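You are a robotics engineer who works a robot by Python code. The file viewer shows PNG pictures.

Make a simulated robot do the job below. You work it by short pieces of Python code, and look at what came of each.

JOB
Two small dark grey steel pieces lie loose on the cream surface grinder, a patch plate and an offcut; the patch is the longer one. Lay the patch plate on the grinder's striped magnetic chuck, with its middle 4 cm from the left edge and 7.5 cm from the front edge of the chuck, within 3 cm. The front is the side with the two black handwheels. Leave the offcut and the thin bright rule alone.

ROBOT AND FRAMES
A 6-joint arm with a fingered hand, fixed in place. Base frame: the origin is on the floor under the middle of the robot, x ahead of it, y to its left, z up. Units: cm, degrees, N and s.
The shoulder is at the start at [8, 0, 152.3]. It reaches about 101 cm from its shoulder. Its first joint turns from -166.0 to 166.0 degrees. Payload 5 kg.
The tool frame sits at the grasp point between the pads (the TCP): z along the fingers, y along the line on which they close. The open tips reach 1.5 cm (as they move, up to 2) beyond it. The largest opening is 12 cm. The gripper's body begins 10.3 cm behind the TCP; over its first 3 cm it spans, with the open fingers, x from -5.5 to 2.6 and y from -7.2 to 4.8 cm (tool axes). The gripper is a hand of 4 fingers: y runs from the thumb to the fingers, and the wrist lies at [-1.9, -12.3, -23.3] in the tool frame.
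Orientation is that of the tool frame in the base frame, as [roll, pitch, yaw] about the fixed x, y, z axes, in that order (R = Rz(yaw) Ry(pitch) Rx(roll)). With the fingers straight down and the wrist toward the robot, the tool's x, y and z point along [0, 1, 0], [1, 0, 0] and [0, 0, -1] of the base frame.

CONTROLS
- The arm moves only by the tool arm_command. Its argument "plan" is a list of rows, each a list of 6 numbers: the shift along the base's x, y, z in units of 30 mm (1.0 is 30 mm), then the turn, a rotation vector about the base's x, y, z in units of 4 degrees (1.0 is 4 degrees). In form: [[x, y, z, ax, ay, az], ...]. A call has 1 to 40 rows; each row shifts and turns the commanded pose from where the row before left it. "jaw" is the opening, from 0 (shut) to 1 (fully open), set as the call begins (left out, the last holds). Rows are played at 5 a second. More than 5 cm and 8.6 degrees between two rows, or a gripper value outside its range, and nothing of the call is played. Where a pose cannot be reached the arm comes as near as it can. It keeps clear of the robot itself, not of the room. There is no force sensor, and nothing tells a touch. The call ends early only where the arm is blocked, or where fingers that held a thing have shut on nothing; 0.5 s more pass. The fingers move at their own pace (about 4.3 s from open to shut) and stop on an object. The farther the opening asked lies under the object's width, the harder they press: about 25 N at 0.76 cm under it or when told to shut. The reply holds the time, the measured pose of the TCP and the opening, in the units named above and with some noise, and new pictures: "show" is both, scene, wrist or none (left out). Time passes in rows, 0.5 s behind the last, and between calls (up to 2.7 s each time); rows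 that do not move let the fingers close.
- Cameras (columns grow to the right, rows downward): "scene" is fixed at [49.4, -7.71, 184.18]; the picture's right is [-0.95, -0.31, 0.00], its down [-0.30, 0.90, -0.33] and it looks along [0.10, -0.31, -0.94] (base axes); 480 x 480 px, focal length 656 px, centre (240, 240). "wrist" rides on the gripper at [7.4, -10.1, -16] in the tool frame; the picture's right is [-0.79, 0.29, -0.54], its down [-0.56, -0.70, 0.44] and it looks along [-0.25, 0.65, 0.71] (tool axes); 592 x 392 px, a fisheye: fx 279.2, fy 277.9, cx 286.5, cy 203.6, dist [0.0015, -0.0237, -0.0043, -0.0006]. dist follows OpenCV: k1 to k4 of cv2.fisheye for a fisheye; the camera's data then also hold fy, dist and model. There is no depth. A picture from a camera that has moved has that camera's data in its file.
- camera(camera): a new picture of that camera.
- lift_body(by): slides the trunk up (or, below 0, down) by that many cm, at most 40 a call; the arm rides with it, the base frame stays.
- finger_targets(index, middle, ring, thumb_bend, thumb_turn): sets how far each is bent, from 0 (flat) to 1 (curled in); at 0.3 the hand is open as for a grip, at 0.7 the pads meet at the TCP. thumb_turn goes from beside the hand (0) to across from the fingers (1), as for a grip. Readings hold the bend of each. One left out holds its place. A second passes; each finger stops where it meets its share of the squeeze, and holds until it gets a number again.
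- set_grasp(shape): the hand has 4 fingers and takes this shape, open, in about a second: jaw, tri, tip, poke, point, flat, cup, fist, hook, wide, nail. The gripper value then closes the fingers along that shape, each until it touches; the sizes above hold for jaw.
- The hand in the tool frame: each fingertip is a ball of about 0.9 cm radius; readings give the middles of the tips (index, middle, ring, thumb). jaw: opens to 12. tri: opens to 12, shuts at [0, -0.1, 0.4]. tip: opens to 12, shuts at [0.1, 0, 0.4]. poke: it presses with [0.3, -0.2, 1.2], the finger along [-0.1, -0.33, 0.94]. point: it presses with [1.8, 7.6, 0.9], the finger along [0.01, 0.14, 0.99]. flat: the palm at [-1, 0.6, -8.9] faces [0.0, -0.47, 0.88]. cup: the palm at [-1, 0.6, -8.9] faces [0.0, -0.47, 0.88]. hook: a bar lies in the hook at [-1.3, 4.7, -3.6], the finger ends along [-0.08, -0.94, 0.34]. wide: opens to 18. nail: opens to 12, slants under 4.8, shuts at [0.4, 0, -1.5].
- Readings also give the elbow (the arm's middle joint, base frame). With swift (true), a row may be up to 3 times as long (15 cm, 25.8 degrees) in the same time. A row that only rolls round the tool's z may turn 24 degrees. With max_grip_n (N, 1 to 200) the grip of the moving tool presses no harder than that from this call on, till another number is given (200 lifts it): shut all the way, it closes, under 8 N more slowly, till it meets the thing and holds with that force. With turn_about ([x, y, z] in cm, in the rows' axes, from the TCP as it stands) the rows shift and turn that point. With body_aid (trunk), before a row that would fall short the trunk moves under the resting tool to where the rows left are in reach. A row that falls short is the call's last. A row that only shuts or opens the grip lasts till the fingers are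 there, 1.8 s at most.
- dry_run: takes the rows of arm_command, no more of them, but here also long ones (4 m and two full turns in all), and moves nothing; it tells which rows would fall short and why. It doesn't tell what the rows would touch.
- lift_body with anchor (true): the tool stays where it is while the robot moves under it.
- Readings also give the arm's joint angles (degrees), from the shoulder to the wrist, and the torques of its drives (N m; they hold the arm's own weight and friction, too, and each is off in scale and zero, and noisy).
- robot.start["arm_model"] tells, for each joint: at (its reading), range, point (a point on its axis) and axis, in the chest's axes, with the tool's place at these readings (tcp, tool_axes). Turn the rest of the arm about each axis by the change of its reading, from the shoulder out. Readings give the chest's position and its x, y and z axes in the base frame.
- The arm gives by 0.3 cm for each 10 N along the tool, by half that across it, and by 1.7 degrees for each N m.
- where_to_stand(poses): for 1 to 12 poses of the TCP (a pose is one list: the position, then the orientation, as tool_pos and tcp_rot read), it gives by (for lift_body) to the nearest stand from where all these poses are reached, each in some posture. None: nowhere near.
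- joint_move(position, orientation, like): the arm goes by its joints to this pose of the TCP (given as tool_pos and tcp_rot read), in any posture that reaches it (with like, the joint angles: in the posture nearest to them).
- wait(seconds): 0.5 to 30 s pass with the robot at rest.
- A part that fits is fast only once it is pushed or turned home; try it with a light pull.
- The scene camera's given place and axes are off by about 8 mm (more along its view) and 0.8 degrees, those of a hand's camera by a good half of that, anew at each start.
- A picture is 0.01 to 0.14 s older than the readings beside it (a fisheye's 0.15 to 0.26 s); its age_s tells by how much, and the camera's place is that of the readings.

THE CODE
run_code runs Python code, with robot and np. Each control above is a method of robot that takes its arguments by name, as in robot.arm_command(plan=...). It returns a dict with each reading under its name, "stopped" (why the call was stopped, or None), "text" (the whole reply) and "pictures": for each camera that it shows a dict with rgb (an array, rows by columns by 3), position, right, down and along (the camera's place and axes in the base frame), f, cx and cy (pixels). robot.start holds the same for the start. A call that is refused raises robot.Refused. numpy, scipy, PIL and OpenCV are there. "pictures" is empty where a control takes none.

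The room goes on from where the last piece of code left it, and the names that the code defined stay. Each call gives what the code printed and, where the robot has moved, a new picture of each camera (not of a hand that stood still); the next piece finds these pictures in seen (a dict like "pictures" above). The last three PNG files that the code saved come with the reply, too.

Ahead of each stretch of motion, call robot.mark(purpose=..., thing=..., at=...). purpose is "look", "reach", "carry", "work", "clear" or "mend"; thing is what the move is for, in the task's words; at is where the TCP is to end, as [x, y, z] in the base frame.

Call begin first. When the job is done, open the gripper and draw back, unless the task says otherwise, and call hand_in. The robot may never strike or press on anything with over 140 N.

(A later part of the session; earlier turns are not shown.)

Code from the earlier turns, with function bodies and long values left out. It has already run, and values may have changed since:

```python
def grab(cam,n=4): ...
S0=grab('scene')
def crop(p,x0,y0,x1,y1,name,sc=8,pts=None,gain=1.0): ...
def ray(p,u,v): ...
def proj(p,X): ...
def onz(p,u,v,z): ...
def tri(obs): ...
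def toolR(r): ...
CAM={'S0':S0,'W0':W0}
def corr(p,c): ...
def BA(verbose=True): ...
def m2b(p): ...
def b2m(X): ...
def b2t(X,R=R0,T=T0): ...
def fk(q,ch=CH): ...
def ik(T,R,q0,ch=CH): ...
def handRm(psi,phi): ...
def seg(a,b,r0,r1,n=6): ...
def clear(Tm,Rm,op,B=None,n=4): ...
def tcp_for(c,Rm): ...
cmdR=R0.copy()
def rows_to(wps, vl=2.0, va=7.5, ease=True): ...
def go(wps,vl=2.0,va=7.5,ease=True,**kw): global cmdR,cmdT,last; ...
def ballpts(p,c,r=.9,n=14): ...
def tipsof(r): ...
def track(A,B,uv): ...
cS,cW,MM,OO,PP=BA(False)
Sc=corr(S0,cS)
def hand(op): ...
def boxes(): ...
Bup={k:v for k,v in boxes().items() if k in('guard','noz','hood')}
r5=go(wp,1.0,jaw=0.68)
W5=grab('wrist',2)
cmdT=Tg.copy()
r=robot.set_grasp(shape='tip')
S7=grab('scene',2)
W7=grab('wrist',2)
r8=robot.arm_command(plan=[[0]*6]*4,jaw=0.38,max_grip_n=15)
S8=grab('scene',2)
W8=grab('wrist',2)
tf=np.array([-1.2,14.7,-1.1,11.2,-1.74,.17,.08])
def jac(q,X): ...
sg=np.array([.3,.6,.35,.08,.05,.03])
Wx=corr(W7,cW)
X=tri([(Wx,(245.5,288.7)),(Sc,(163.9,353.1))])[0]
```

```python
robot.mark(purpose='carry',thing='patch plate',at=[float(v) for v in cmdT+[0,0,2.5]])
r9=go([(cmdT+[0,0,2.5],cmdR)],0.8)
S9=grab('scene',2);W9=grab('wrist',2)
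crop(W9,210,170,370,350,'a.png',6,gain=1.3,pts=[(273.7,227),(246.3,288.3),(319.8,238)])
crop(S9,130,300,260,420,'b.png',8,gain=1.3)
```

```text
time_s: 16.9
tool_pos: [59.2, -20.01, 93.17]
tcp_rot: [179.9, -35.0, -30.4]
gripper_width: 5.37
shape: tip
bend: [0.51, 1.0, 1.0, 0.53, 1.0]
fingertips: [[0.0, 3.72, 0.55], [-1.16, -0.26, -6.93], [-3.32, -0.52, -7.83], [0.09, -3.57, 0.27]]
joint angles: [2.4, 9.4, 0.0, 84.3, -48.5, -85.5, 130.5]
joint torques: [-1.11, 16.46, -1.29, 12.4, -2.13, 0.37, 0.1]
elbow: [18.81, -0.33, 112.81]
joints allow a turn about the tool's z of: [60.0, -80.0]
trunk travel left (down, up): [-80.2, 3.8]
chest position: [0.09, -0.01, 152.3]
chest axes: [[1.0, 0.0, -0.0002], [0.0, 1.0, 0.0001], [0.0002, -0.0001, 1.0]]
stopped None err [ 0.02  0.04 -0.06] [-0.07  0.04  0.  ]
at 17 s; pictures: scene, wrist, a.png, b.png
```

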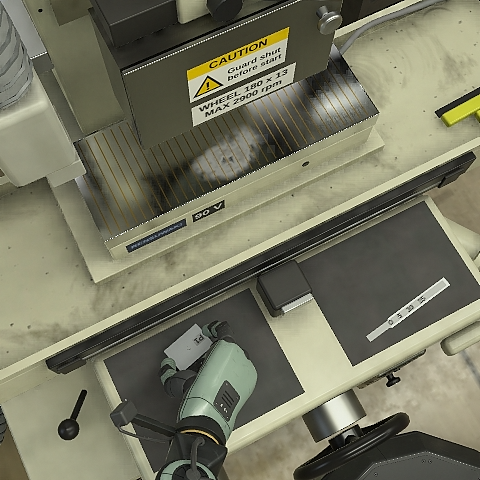

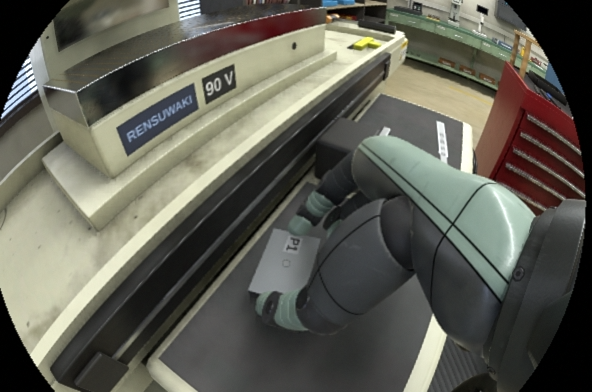

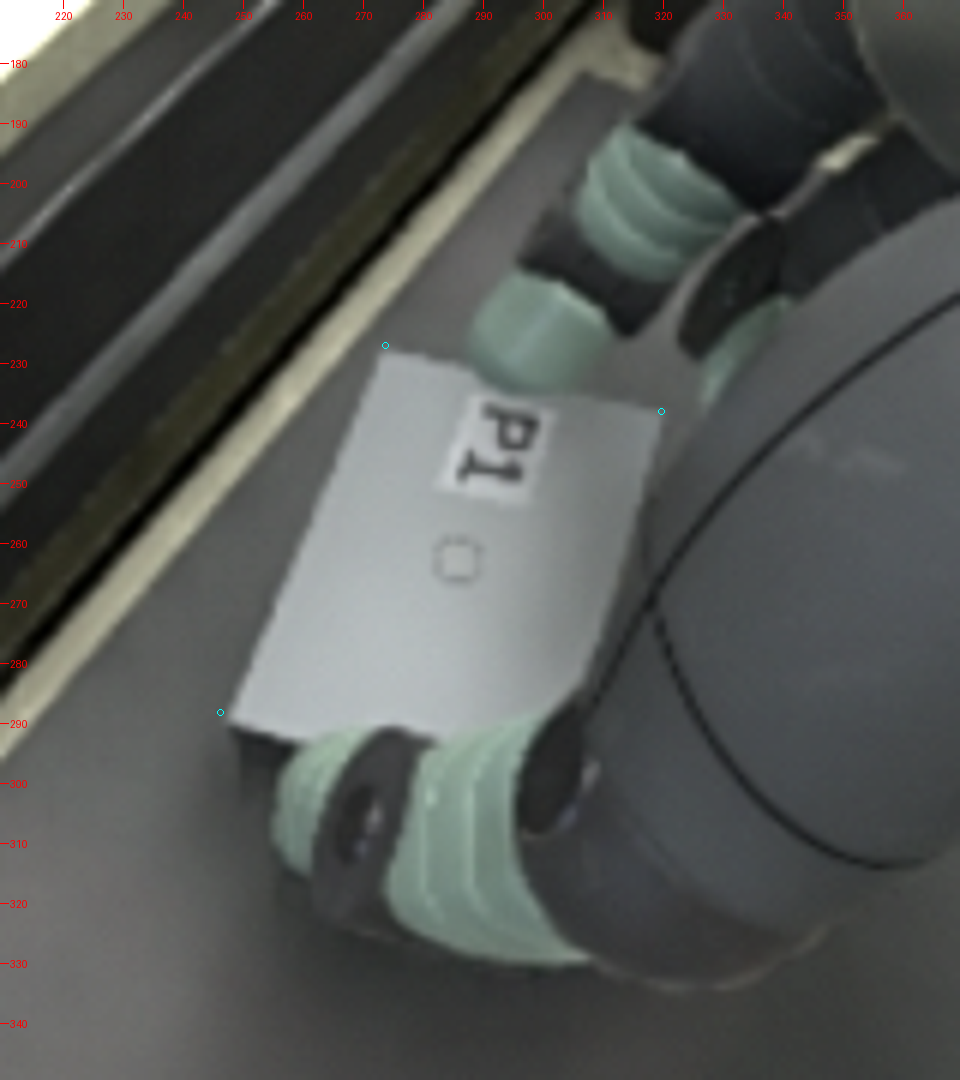

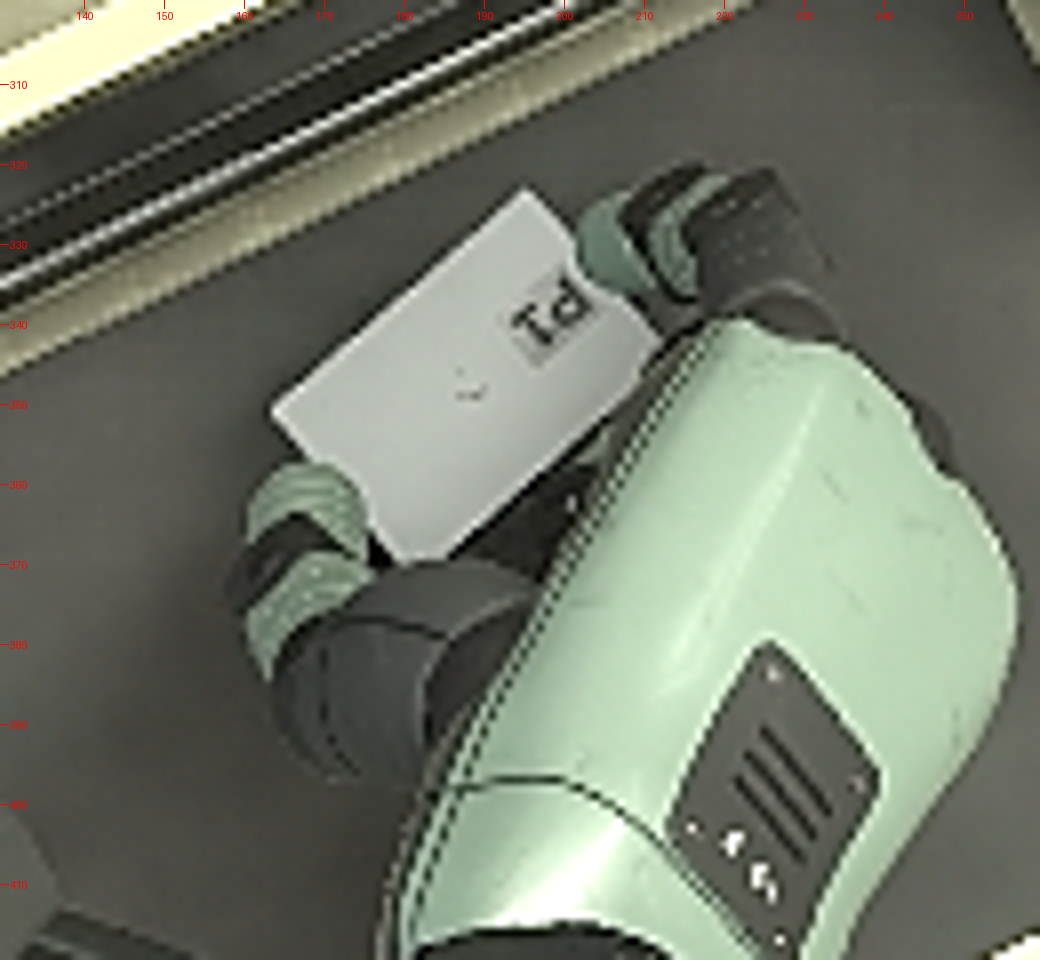

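```python
Rp=MM@handRm(16,38)
wp=[(m2b([4,-14.2,100.5]),MM@handRm(14.8,36)),(m2b([3.9,-11.5,105.5]),MM@handRm(15.2,36.7)),(m2b([3.8,-7.5,108.6]),MM@handRm(15.6,37.4)),(m2b([3.7,-3.5,109.4]),Rp),(m2b([3.7,1.8,109.0]),Rp)]
rows,poses=rows_to(wp,1.6);print(len(rows),[clear(b2m(T),MM.T@R,5.5,n=1)[0] for T,R in poses[-8:]])
d=robot.dry_run(plan=rows);print(d['text'])
assert 'every row is in reach' in d['text'] and min(clear(b2m(T),MM.T@R,5.5,n=1)[0][0] for T,R in poses)>1.8
robot.mark(purpose='carry',thing='patch plate',at=[float(v) for v in m2b([3.7,6.9,107.5])])
r10=go(wp,1.6)
S10=grab('scene',2);W10=grab('wrist',2);Wc10=corr(W10,cW)
crop(W10,0,0,592,392,'a.png',2,pts=[proj(Wc10,m2b(p)) for k,p in PP.items() if k[:2] in('ch','gu','no','la','ba','ca','ho')])
crop(W10,190,170,370,370,'b.png',5,pts=[(273.7,227),(246.3,288.3),(319.8,238)]+[proj(Wc10,m2b(p)) for k,p in PP.items() if k[:2] in('ch','gu','no','la','ba')])
crop(S10,30,110,250,330,'c.png',5,gain=1.2)
```

```text
20 [(6.15, 'idx', 'chuck'), (5.02, 'idx', 'chuck'), (4.1, 'idx', 'chuck'), (3.36, 'idx', 'chuck'), (2.83, 'idx', 'chuck'), (2.7, 'idx', 'chuck'), (2.62, 'idx', 'chuck'), (2.58, 'idx', 'chuck')]
every row is in reach
fingertips at the last pose, as now bent (base frame): [[69.9, -35.0, 108.6], [67.0, -28.9, 113.7], [65.2, -27.6, 113.1], [73.4, -28.6, 108.8]]
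time_s: 21.4
tool_pos: [71.5, -31.68, 108.96]
tcp_rot: [179.9, -38.1, -28.7]
gripper_width: 5.3
shape: tip
bend: [0.51, 1.0, 1.0, 0.53, 1.0]
fingertips: [[-0.11, 3.7, 0.49], [-1.16, -0.26, -6.93], [-3.32, -0.52, -7.83], [0.15, -3.61, 0.38]]
joint angles: [13.3, 29.7, 0.0, 78.9, -45.7, -84.5, 113.0]
joint torques: [-1.8, 24.57, -1.25, 12.22, -2.0, 1.22, 0.18]
elbow: [31.06, -5.54, 118.9]
joints allow a turn about the tool's z of: [70.0, -260.0]
trunk travel left (down, up): [-80.2, 3.8]
chest position: [0.1, -0.02, 152.3]
chest axes: [[1.0, 0.0, -0.0003], [0.0, 1.0, 0.0002], [0.0003, -0.0002, 1.0]]
stopped None err [ 0.11 -0.09 -0.04] [-0.12 -0.05 -0.  ]
at 21 s; pictures: scene, wrist, a.png, b.png, c.png
```

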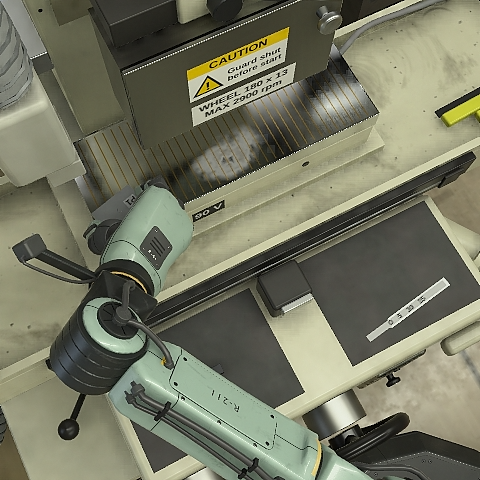

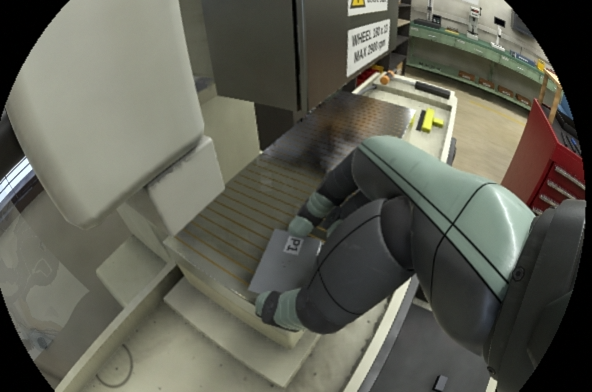

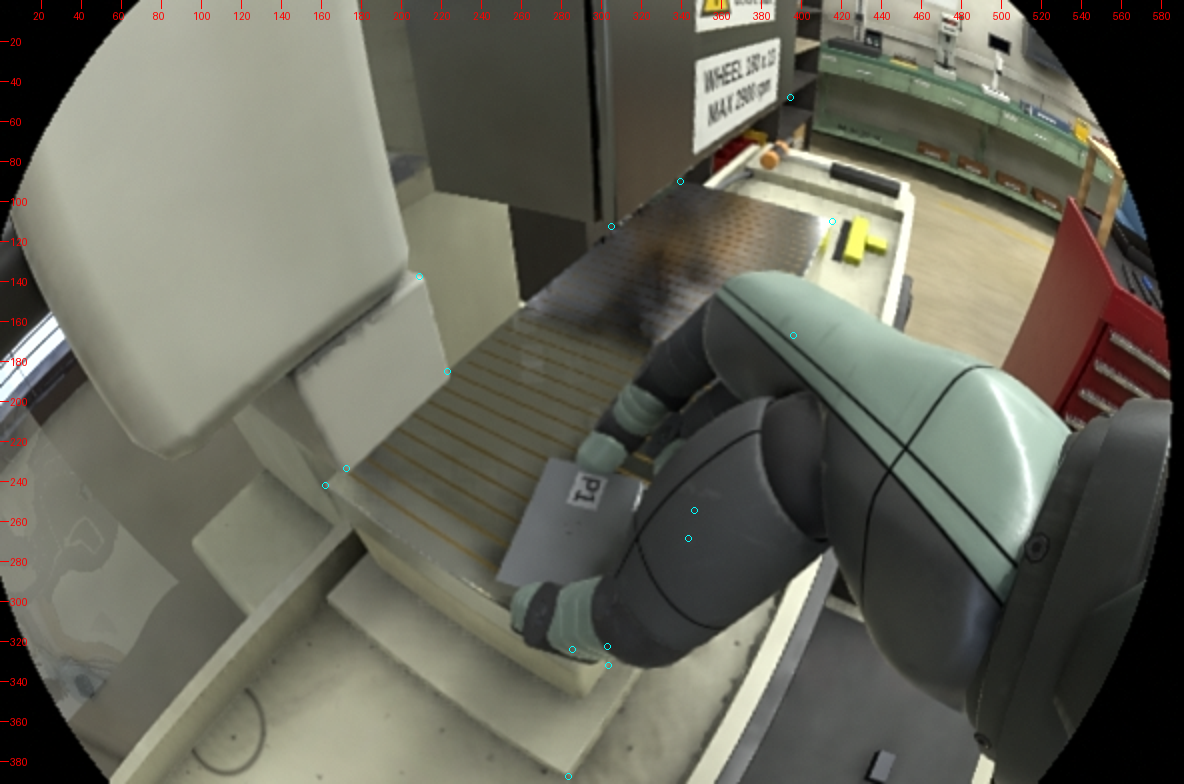

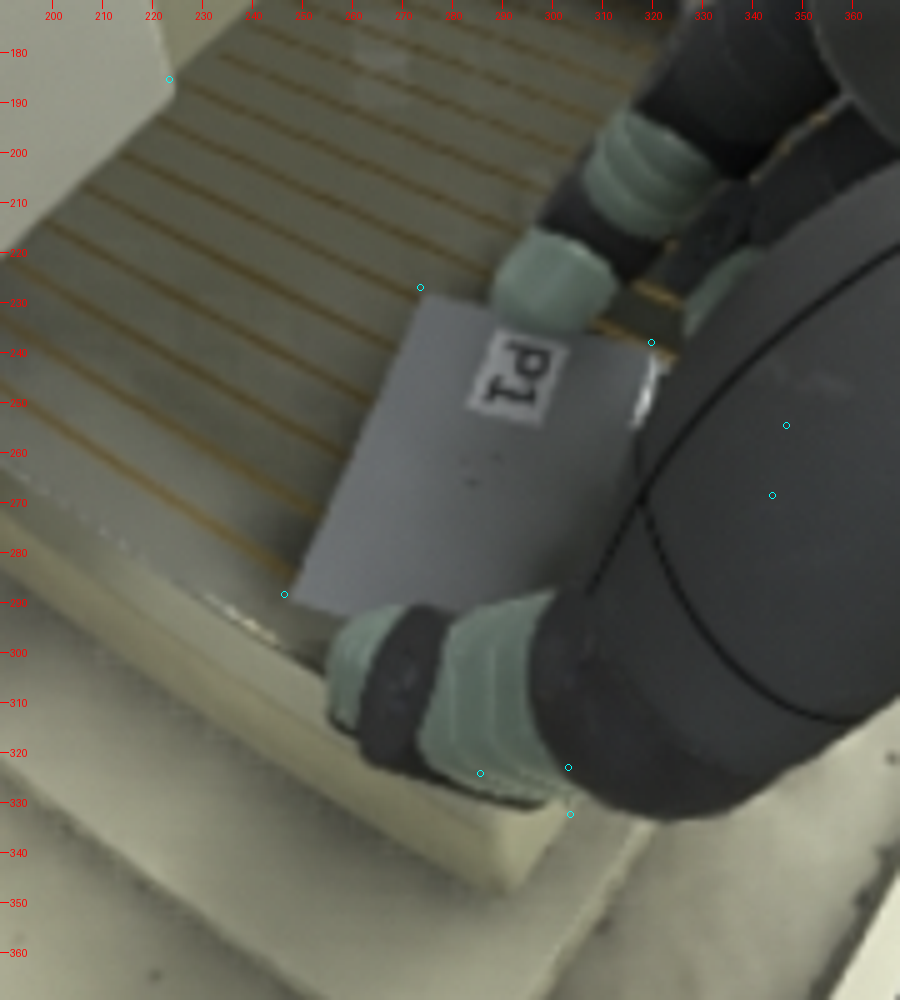

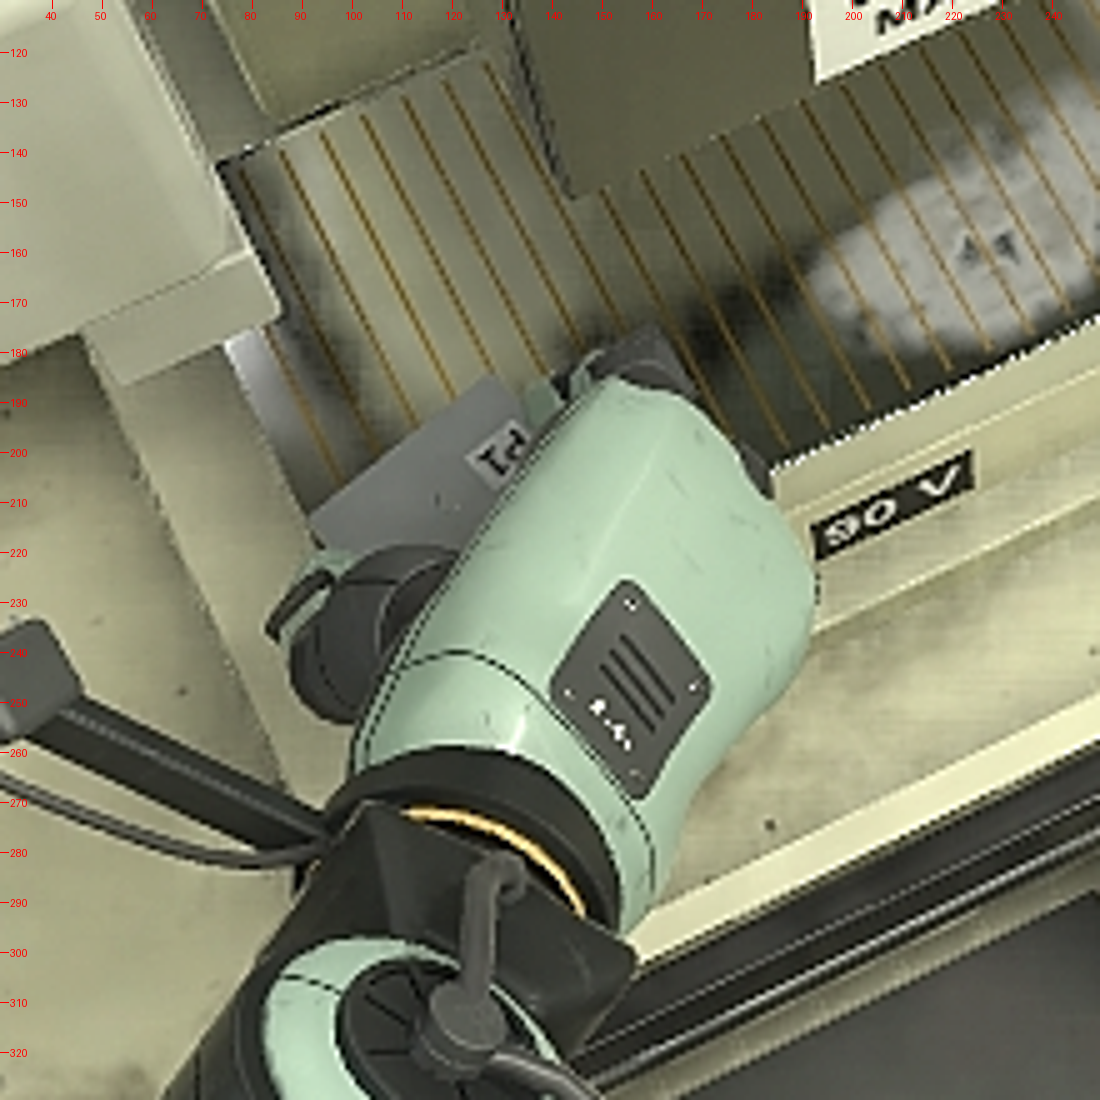

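```python
print([b2m(tri([(Wc10,a),(Sc,b)])[0]) for a,b in [((305.5,112.5),(143.5,149.5)),((224.5,188),(85.8,172)),((173,234),(54,186.5)),((284,387),(95,282.3))]])
Rp=MM@handRm(16,38.5)
wp=[(m2b([3.8,5.5,108.4]),Rp),(m2b([3.8,6.9,108.05]),Rp),(m2b([3.8,6.9,107.5]),Rp)]
rows,poses=rows_to(wp,0.7);cl=[clear(b2m(T),MM.T@R,5.5,B=Bup,n=2) for T,R in poses];print(cl[-6:])
assert min(c[0][0] for c in cl)>0.6
robot.mark(purpose='carry',thing='patch plate',at=[float(v) for v in wp[-1][0]])
r11=go(wp,0.7)
S11=grab('scene',2);W11=grab('wrist',2);Wc11=corr(W11,cW)
crop(W11,190,170,370,370,'b.png',5,pts=[(274.5,228),(247.5,289.5),(321,239)],gain=1.3)
crop(S11,0,90,220,310,'c.png',5,gain=1.2)
```

```text
[array([  8.75,   3.28, 118.13]), array([  1.8 ,   4.52, 116.4 ]), array([ -2.16,   4.47, 116.49]), array([-3.73, -1.6 , 97.22])]
[[(1.41, 'palm', 'guard'), (1.49, 'idx', 'guard')], [(0.97, 'palm', 'guard'), (1.24, 'idx', 'guard')], [(0.66, 'palm', 'guard'), (1.16, 'idx', 'guard')], [(0.5, 'palm', 'guard'), (1.23, 'idx', 'guard')], [(0.8, 'palm', 'guard'), (1.58, 'idx', 'guard')], [(0.99, 'palm', 'guard'), (1.77, 'idx', 'guard')]]
Traceback (most recent call last):
  File "code29", line 5, in <module>
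    assert min(c[0][0] for c in cl)>0.6
           ^^^^^^^^^^^^^^^^^^^^^^^^^^^^
AssertionError
at 21 s; pictures: none, as the robot has not moved
```

```python
Rp=MM@handRm(13.5,39.5)
wp=[(m2b([3.7,5.0,108.3]),Rp),(m2b([3.7,6.6,108.05]),Rp),(m2b([3.7,6.7,107.5]),Rp)]
rows,poses=rows_to(wp,0.7);cl=[clear(b2m(T),MM.T@R,5.5,B=Bup,n=3) for T,R in poses];print(cl[-5:])
assert min(c[0][0] for c in cl)>0.8
robot.mark(purpose='carry',thing='patch plate',at=[float(v) for v in wp[-1][0]])
r11=go(wp,0.7)
S11=grab('scene',2);W11=grab('wrist',2);Wc11=corr(W11,cW)
crop(W11,190,170,370,370,'b.png',5,pts=[(274.5,228),(247.5,289.5),(321,239)],gain=1.3)
crop(S11,0,90,220,310,'c.png',5,gain=1.2)
```

```text
[[(1.75, 'palm', 'guard'), (1.85, 'idx', 'guard'), (3.56, 'cam', 'hood')], [(1.31, 'palm', 'guard'), (1.59, 'idx', 'guard'), (2.89, 'cam', 'hood')], [(0.97, 'palm', 'guard'), (1.47, 'idx', 'guard'), (2.23, 'cam', 'hood')], [(1.14, 'palm', 'guard'), (1.75, 'idx', 'guard'), (2.02, 'cam', 'hood')], [(1.31, 'palm', 'guard'), (1.94, 'idx', 'guard'), (1.98, 'cam', 'hood')]]
time_s: 23.6
tool_pos: [74.78, -34.97, 107.69]
tcp_rot: [179.7, -39.4, -31.3]
gripper_width: 5.3
shape: tip
bend: [0.51, 1.0, 1.0, 0.53, 1.0]
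fingertips: [[-0.04, 3.69, 0.49], [-1.16, -0.26, -6.93], [-3.32, -0.52, -7.83], [0.15, -3.61, 0.38]]
joint angles: [15.1, 36.6, 0.0, 64.0, -47.4, -78.5, 120.4]
joint torques: [-0.21, 23.58, -0.89, 9.76, -1.48, 0.28, 0.03]
elbow: [34.59, -7.47, 121.99]
joints allow a turn about the tool's z of: [70.0, -80.0]
trunk travel left (down, up): [-80.2, 3.8]
chest position: [0.03, 0.03, 152.31]
chest axes: [[1.0, 0.0001, 0.0002], [-0.0001, 1.0, -0.0002], [-0.0002, 0.0002, 1.0]]
stopped None err [-0.09  0.07  0.19] [-0.15  0.21 -0.23]
at 24 s; pictures: scene, wrist, b.png, c.png
```

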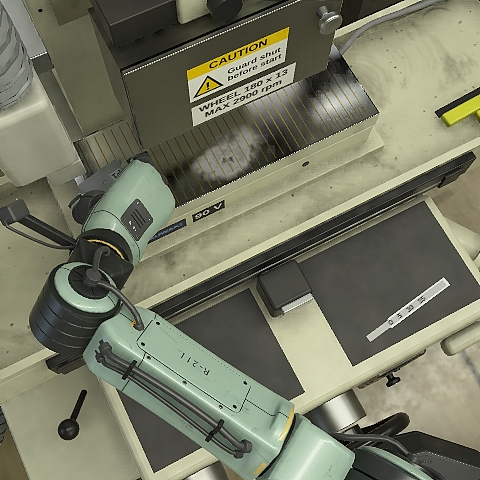

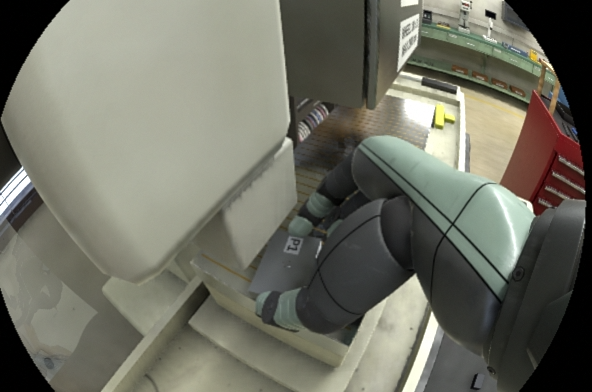

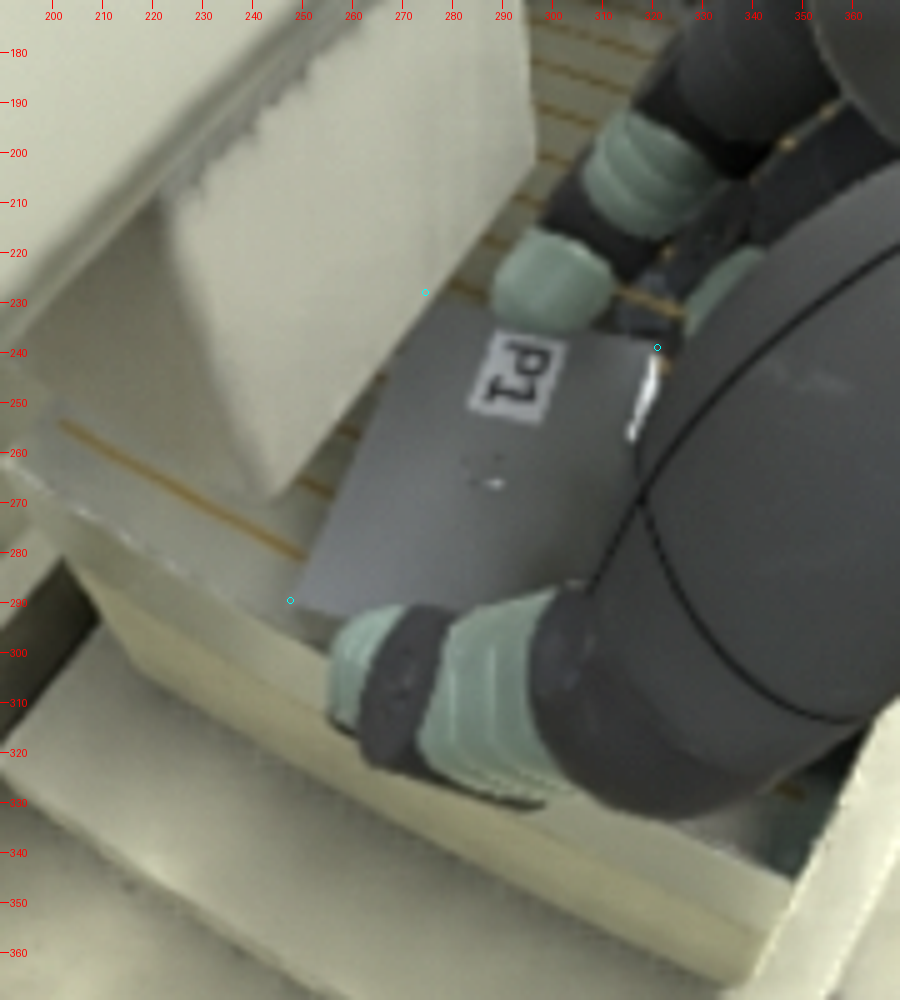

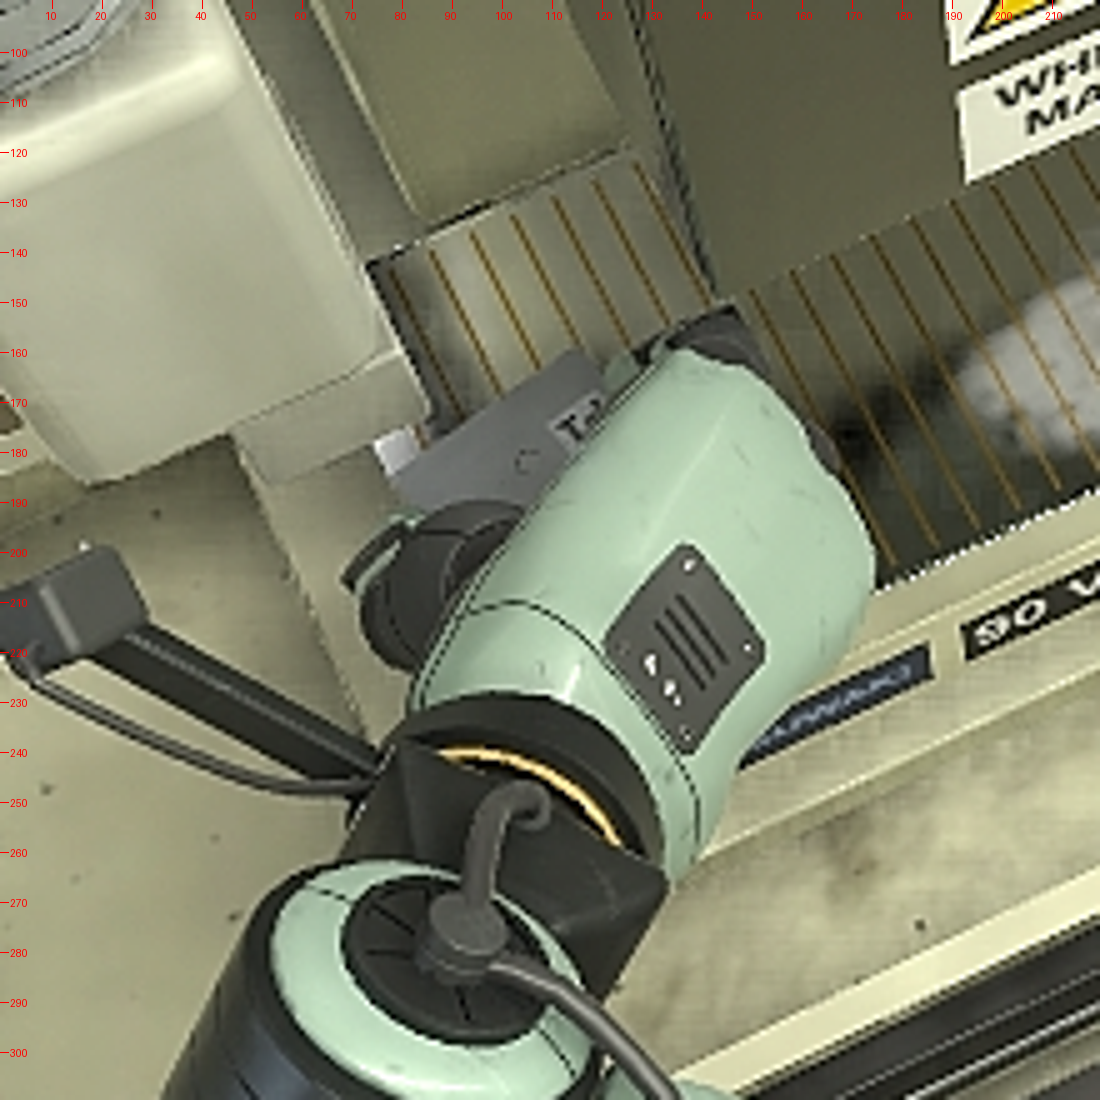

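```python
wp=[(m2b([3.9,5.8,108.15]),Rp),(m2b([4.8,2.0,109.2]),Rp),(m2b([6.3,-3,111.5]),Rp),(m2b([9,-11,117]),Rp)]
rows,poses=rows_to(wp,1.5);cl=[clear(b2m(T),MM.T@R,8.2,B=Bup,n=1)[0] for T,R in poses];print(cl[:6])
assert min(cl)[0]>0.9
print(robot.dry_run(plan=rows)['text'])
robot.mark(purpose='clear',thing='patch plate',at=[float(v) for v in wp[-1][0]])
r=robot.arm_command(plan=[[0]*6]*2,jaw=0.68);print(r['gripper_width'],r['fingertips'],r['stopped'])
assert r['gripper_width']>7.4
r12=go(wp,1.5)
S12=grab('scene',3);W12=grab('wrist',3);Wc12=corr(W12,cW)
crop(S12,50,120,190,260,'a.png',8,gain=1.2,pts=[proj(Sc,m2b([4,7.5,106.9]))])
c=proj(Wc12,m2b([4,7.5,106.9]));print(c);x,y=c.astype(int)
crop(W12,x-70,y-60,x+70,min(y+80,392),'b.png',8,gain=1.2,pts=[c])
```

```text
[(1.22, 'palm', 'guard'), (1.45, 'palm', 'guard'), (2.26, 'idx', 'guard'), (3.17, 'idx', 'guard'), (4.02, 'idx', 'guard'), (4.76, 'idx', 'guard')]
every row is in reach
fingertips at the last pose, as now bent (base frame): [[57.0, -29.6, 116.6], [54.2, -23.4, 121.6], [52.5, -22.0, 120.9], [60.8, -23.4, 116.7]]
8.86 [[-0.07, 5.62, 0.4], [-1.17, -0.48, -5.66], [-3.32, -0.77, -6.61], [0.05, -5.04, 0.41]] None
time_s: 29.3
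tool_pos: [58.59, -26.46, 117.01]
tcp_rot: [180.0, -39.5, -31.4]
gripper_width: 8.22
shape: tip
bend: [0.42, 0.93, 0.95, 0.42, 0.99]
fingertips: [[0.0, 5.0, 0.47], [-1.17, -0.48, -5.66], [-3.32, -0.77, -6.61], [0.09, -5.04, 0.39]]
joint angles: [9.6, 16.8, 0.0, 114.0, -50.0, -102.4, 101.2]
joint torques: [-1.64, 17.34, -0.99, 9.77, -1.49, 1.11, 0.02]
elbow: [23.11, -2.54, 114.64]
joints allow a turn about the tool's z of: [20.0, -200.0]
trunk travel left (down, up): [-80.2, 3.8]
chest position: [0.07, -0.01, 152.3]
chest axes: [[1.0, 0.0, 0.0], [0.0, 1.0, 0.0001], [0.0, -0.0001, 1.0]]
stopped None err [ 0.02 -0.12  0.01] [-0.    0.   -0.14]
[151.9  269.56]
at 29 s; pictures: scene, wrist, a.png, b.png
```

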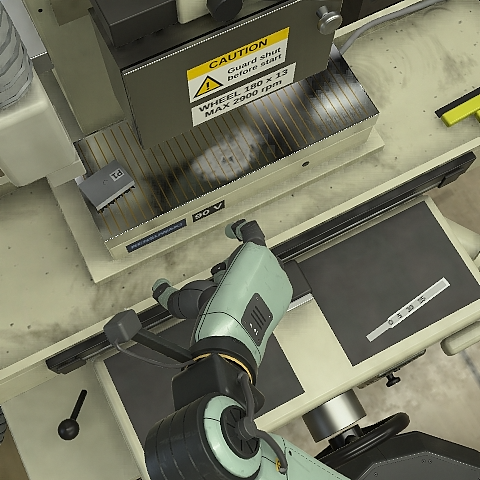

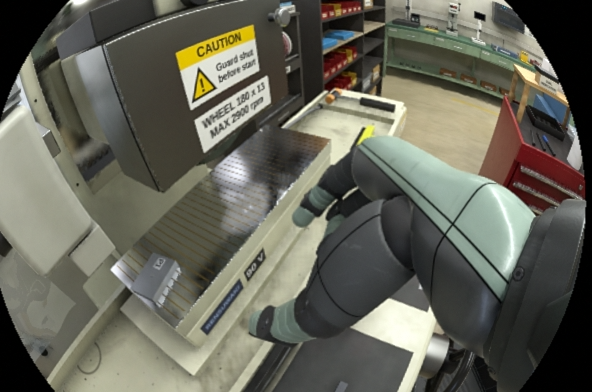

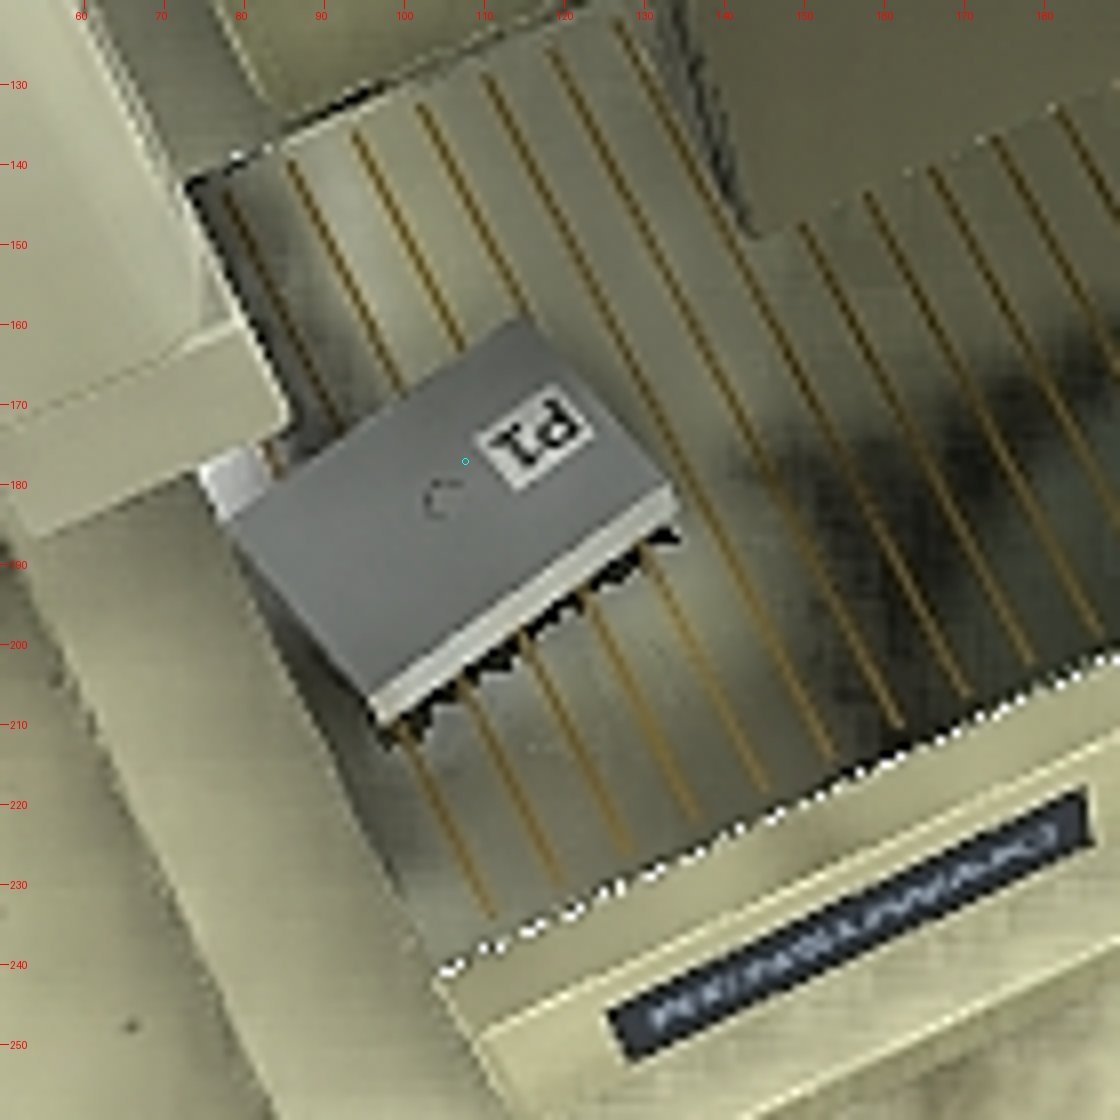

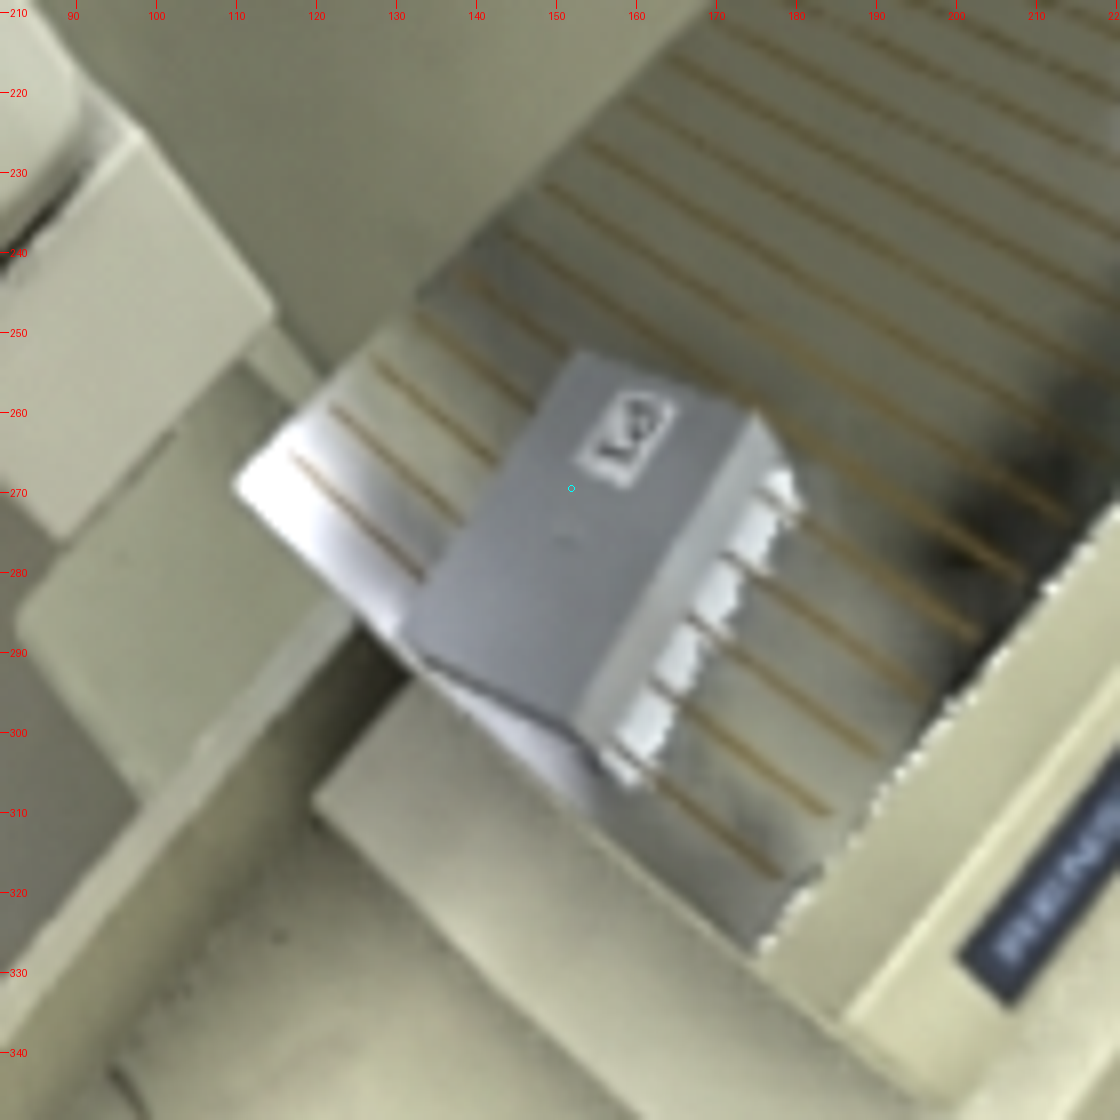

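```python
C=[b2m(tri([(Sc,a),(Wc12,b)])[0]) for a,b in [((114,158.6),(153,252)),((133,179.6),(175,260)),((95.5,206.3),(152,299)),((77,184.8),(130.3,288.3))]]
print(C,np.mean(C,0))
print('offcut',[proj(Wc12,m2b(PP[k])) for k in('oRB','oRF')],[proj(Wc10,m2b(PP[k])) for k in('oRB','oRF','oLB','oLF')])
crop(W10,410,350,470,392,'a.png',12,pts=[proj(Wc10,m2b(PP[k])) for k in('oRB','oRF','oLB','oLF')],gain=1.4)
print('rule',track(S0,S12,(367.6,338.8)),track(S0,S12,(446,281)))
```

```text
[array([  5.92,   9.43, 107.1 ]), array([  6.85,   5.61, 106.97]), array([  0.98,   4.64, 106.43]), array([  0.07,   8.46, 106.56])] [  3.45   7.04 106.77]
offcut [array([339.31, 380.72]), array([346.56, 383.45])] [array([440.86, 375.65]), array([447.99, 377.79]), array([435.27, 388.43]), array([443.09, 390.97])]
rule (np.float32(367.49707), np.float32(338.8671)) (np.float32(446.02625), np.float32(280.97437))
at 29 s; pictures: a.png
```

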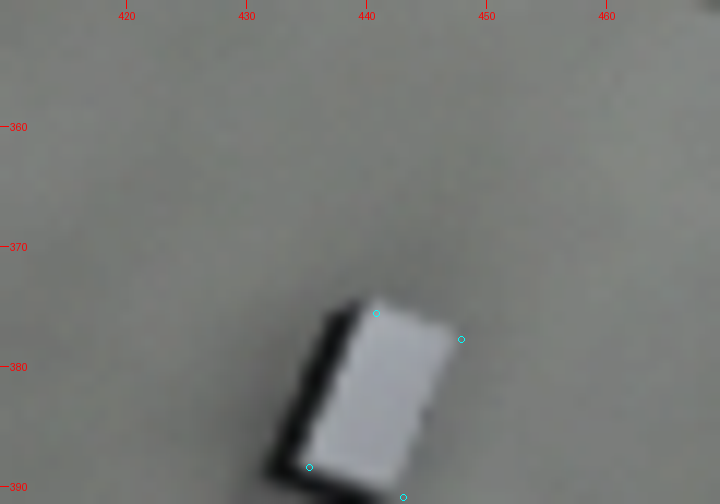

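Request:
hand_in()

```text
Handed in.
```

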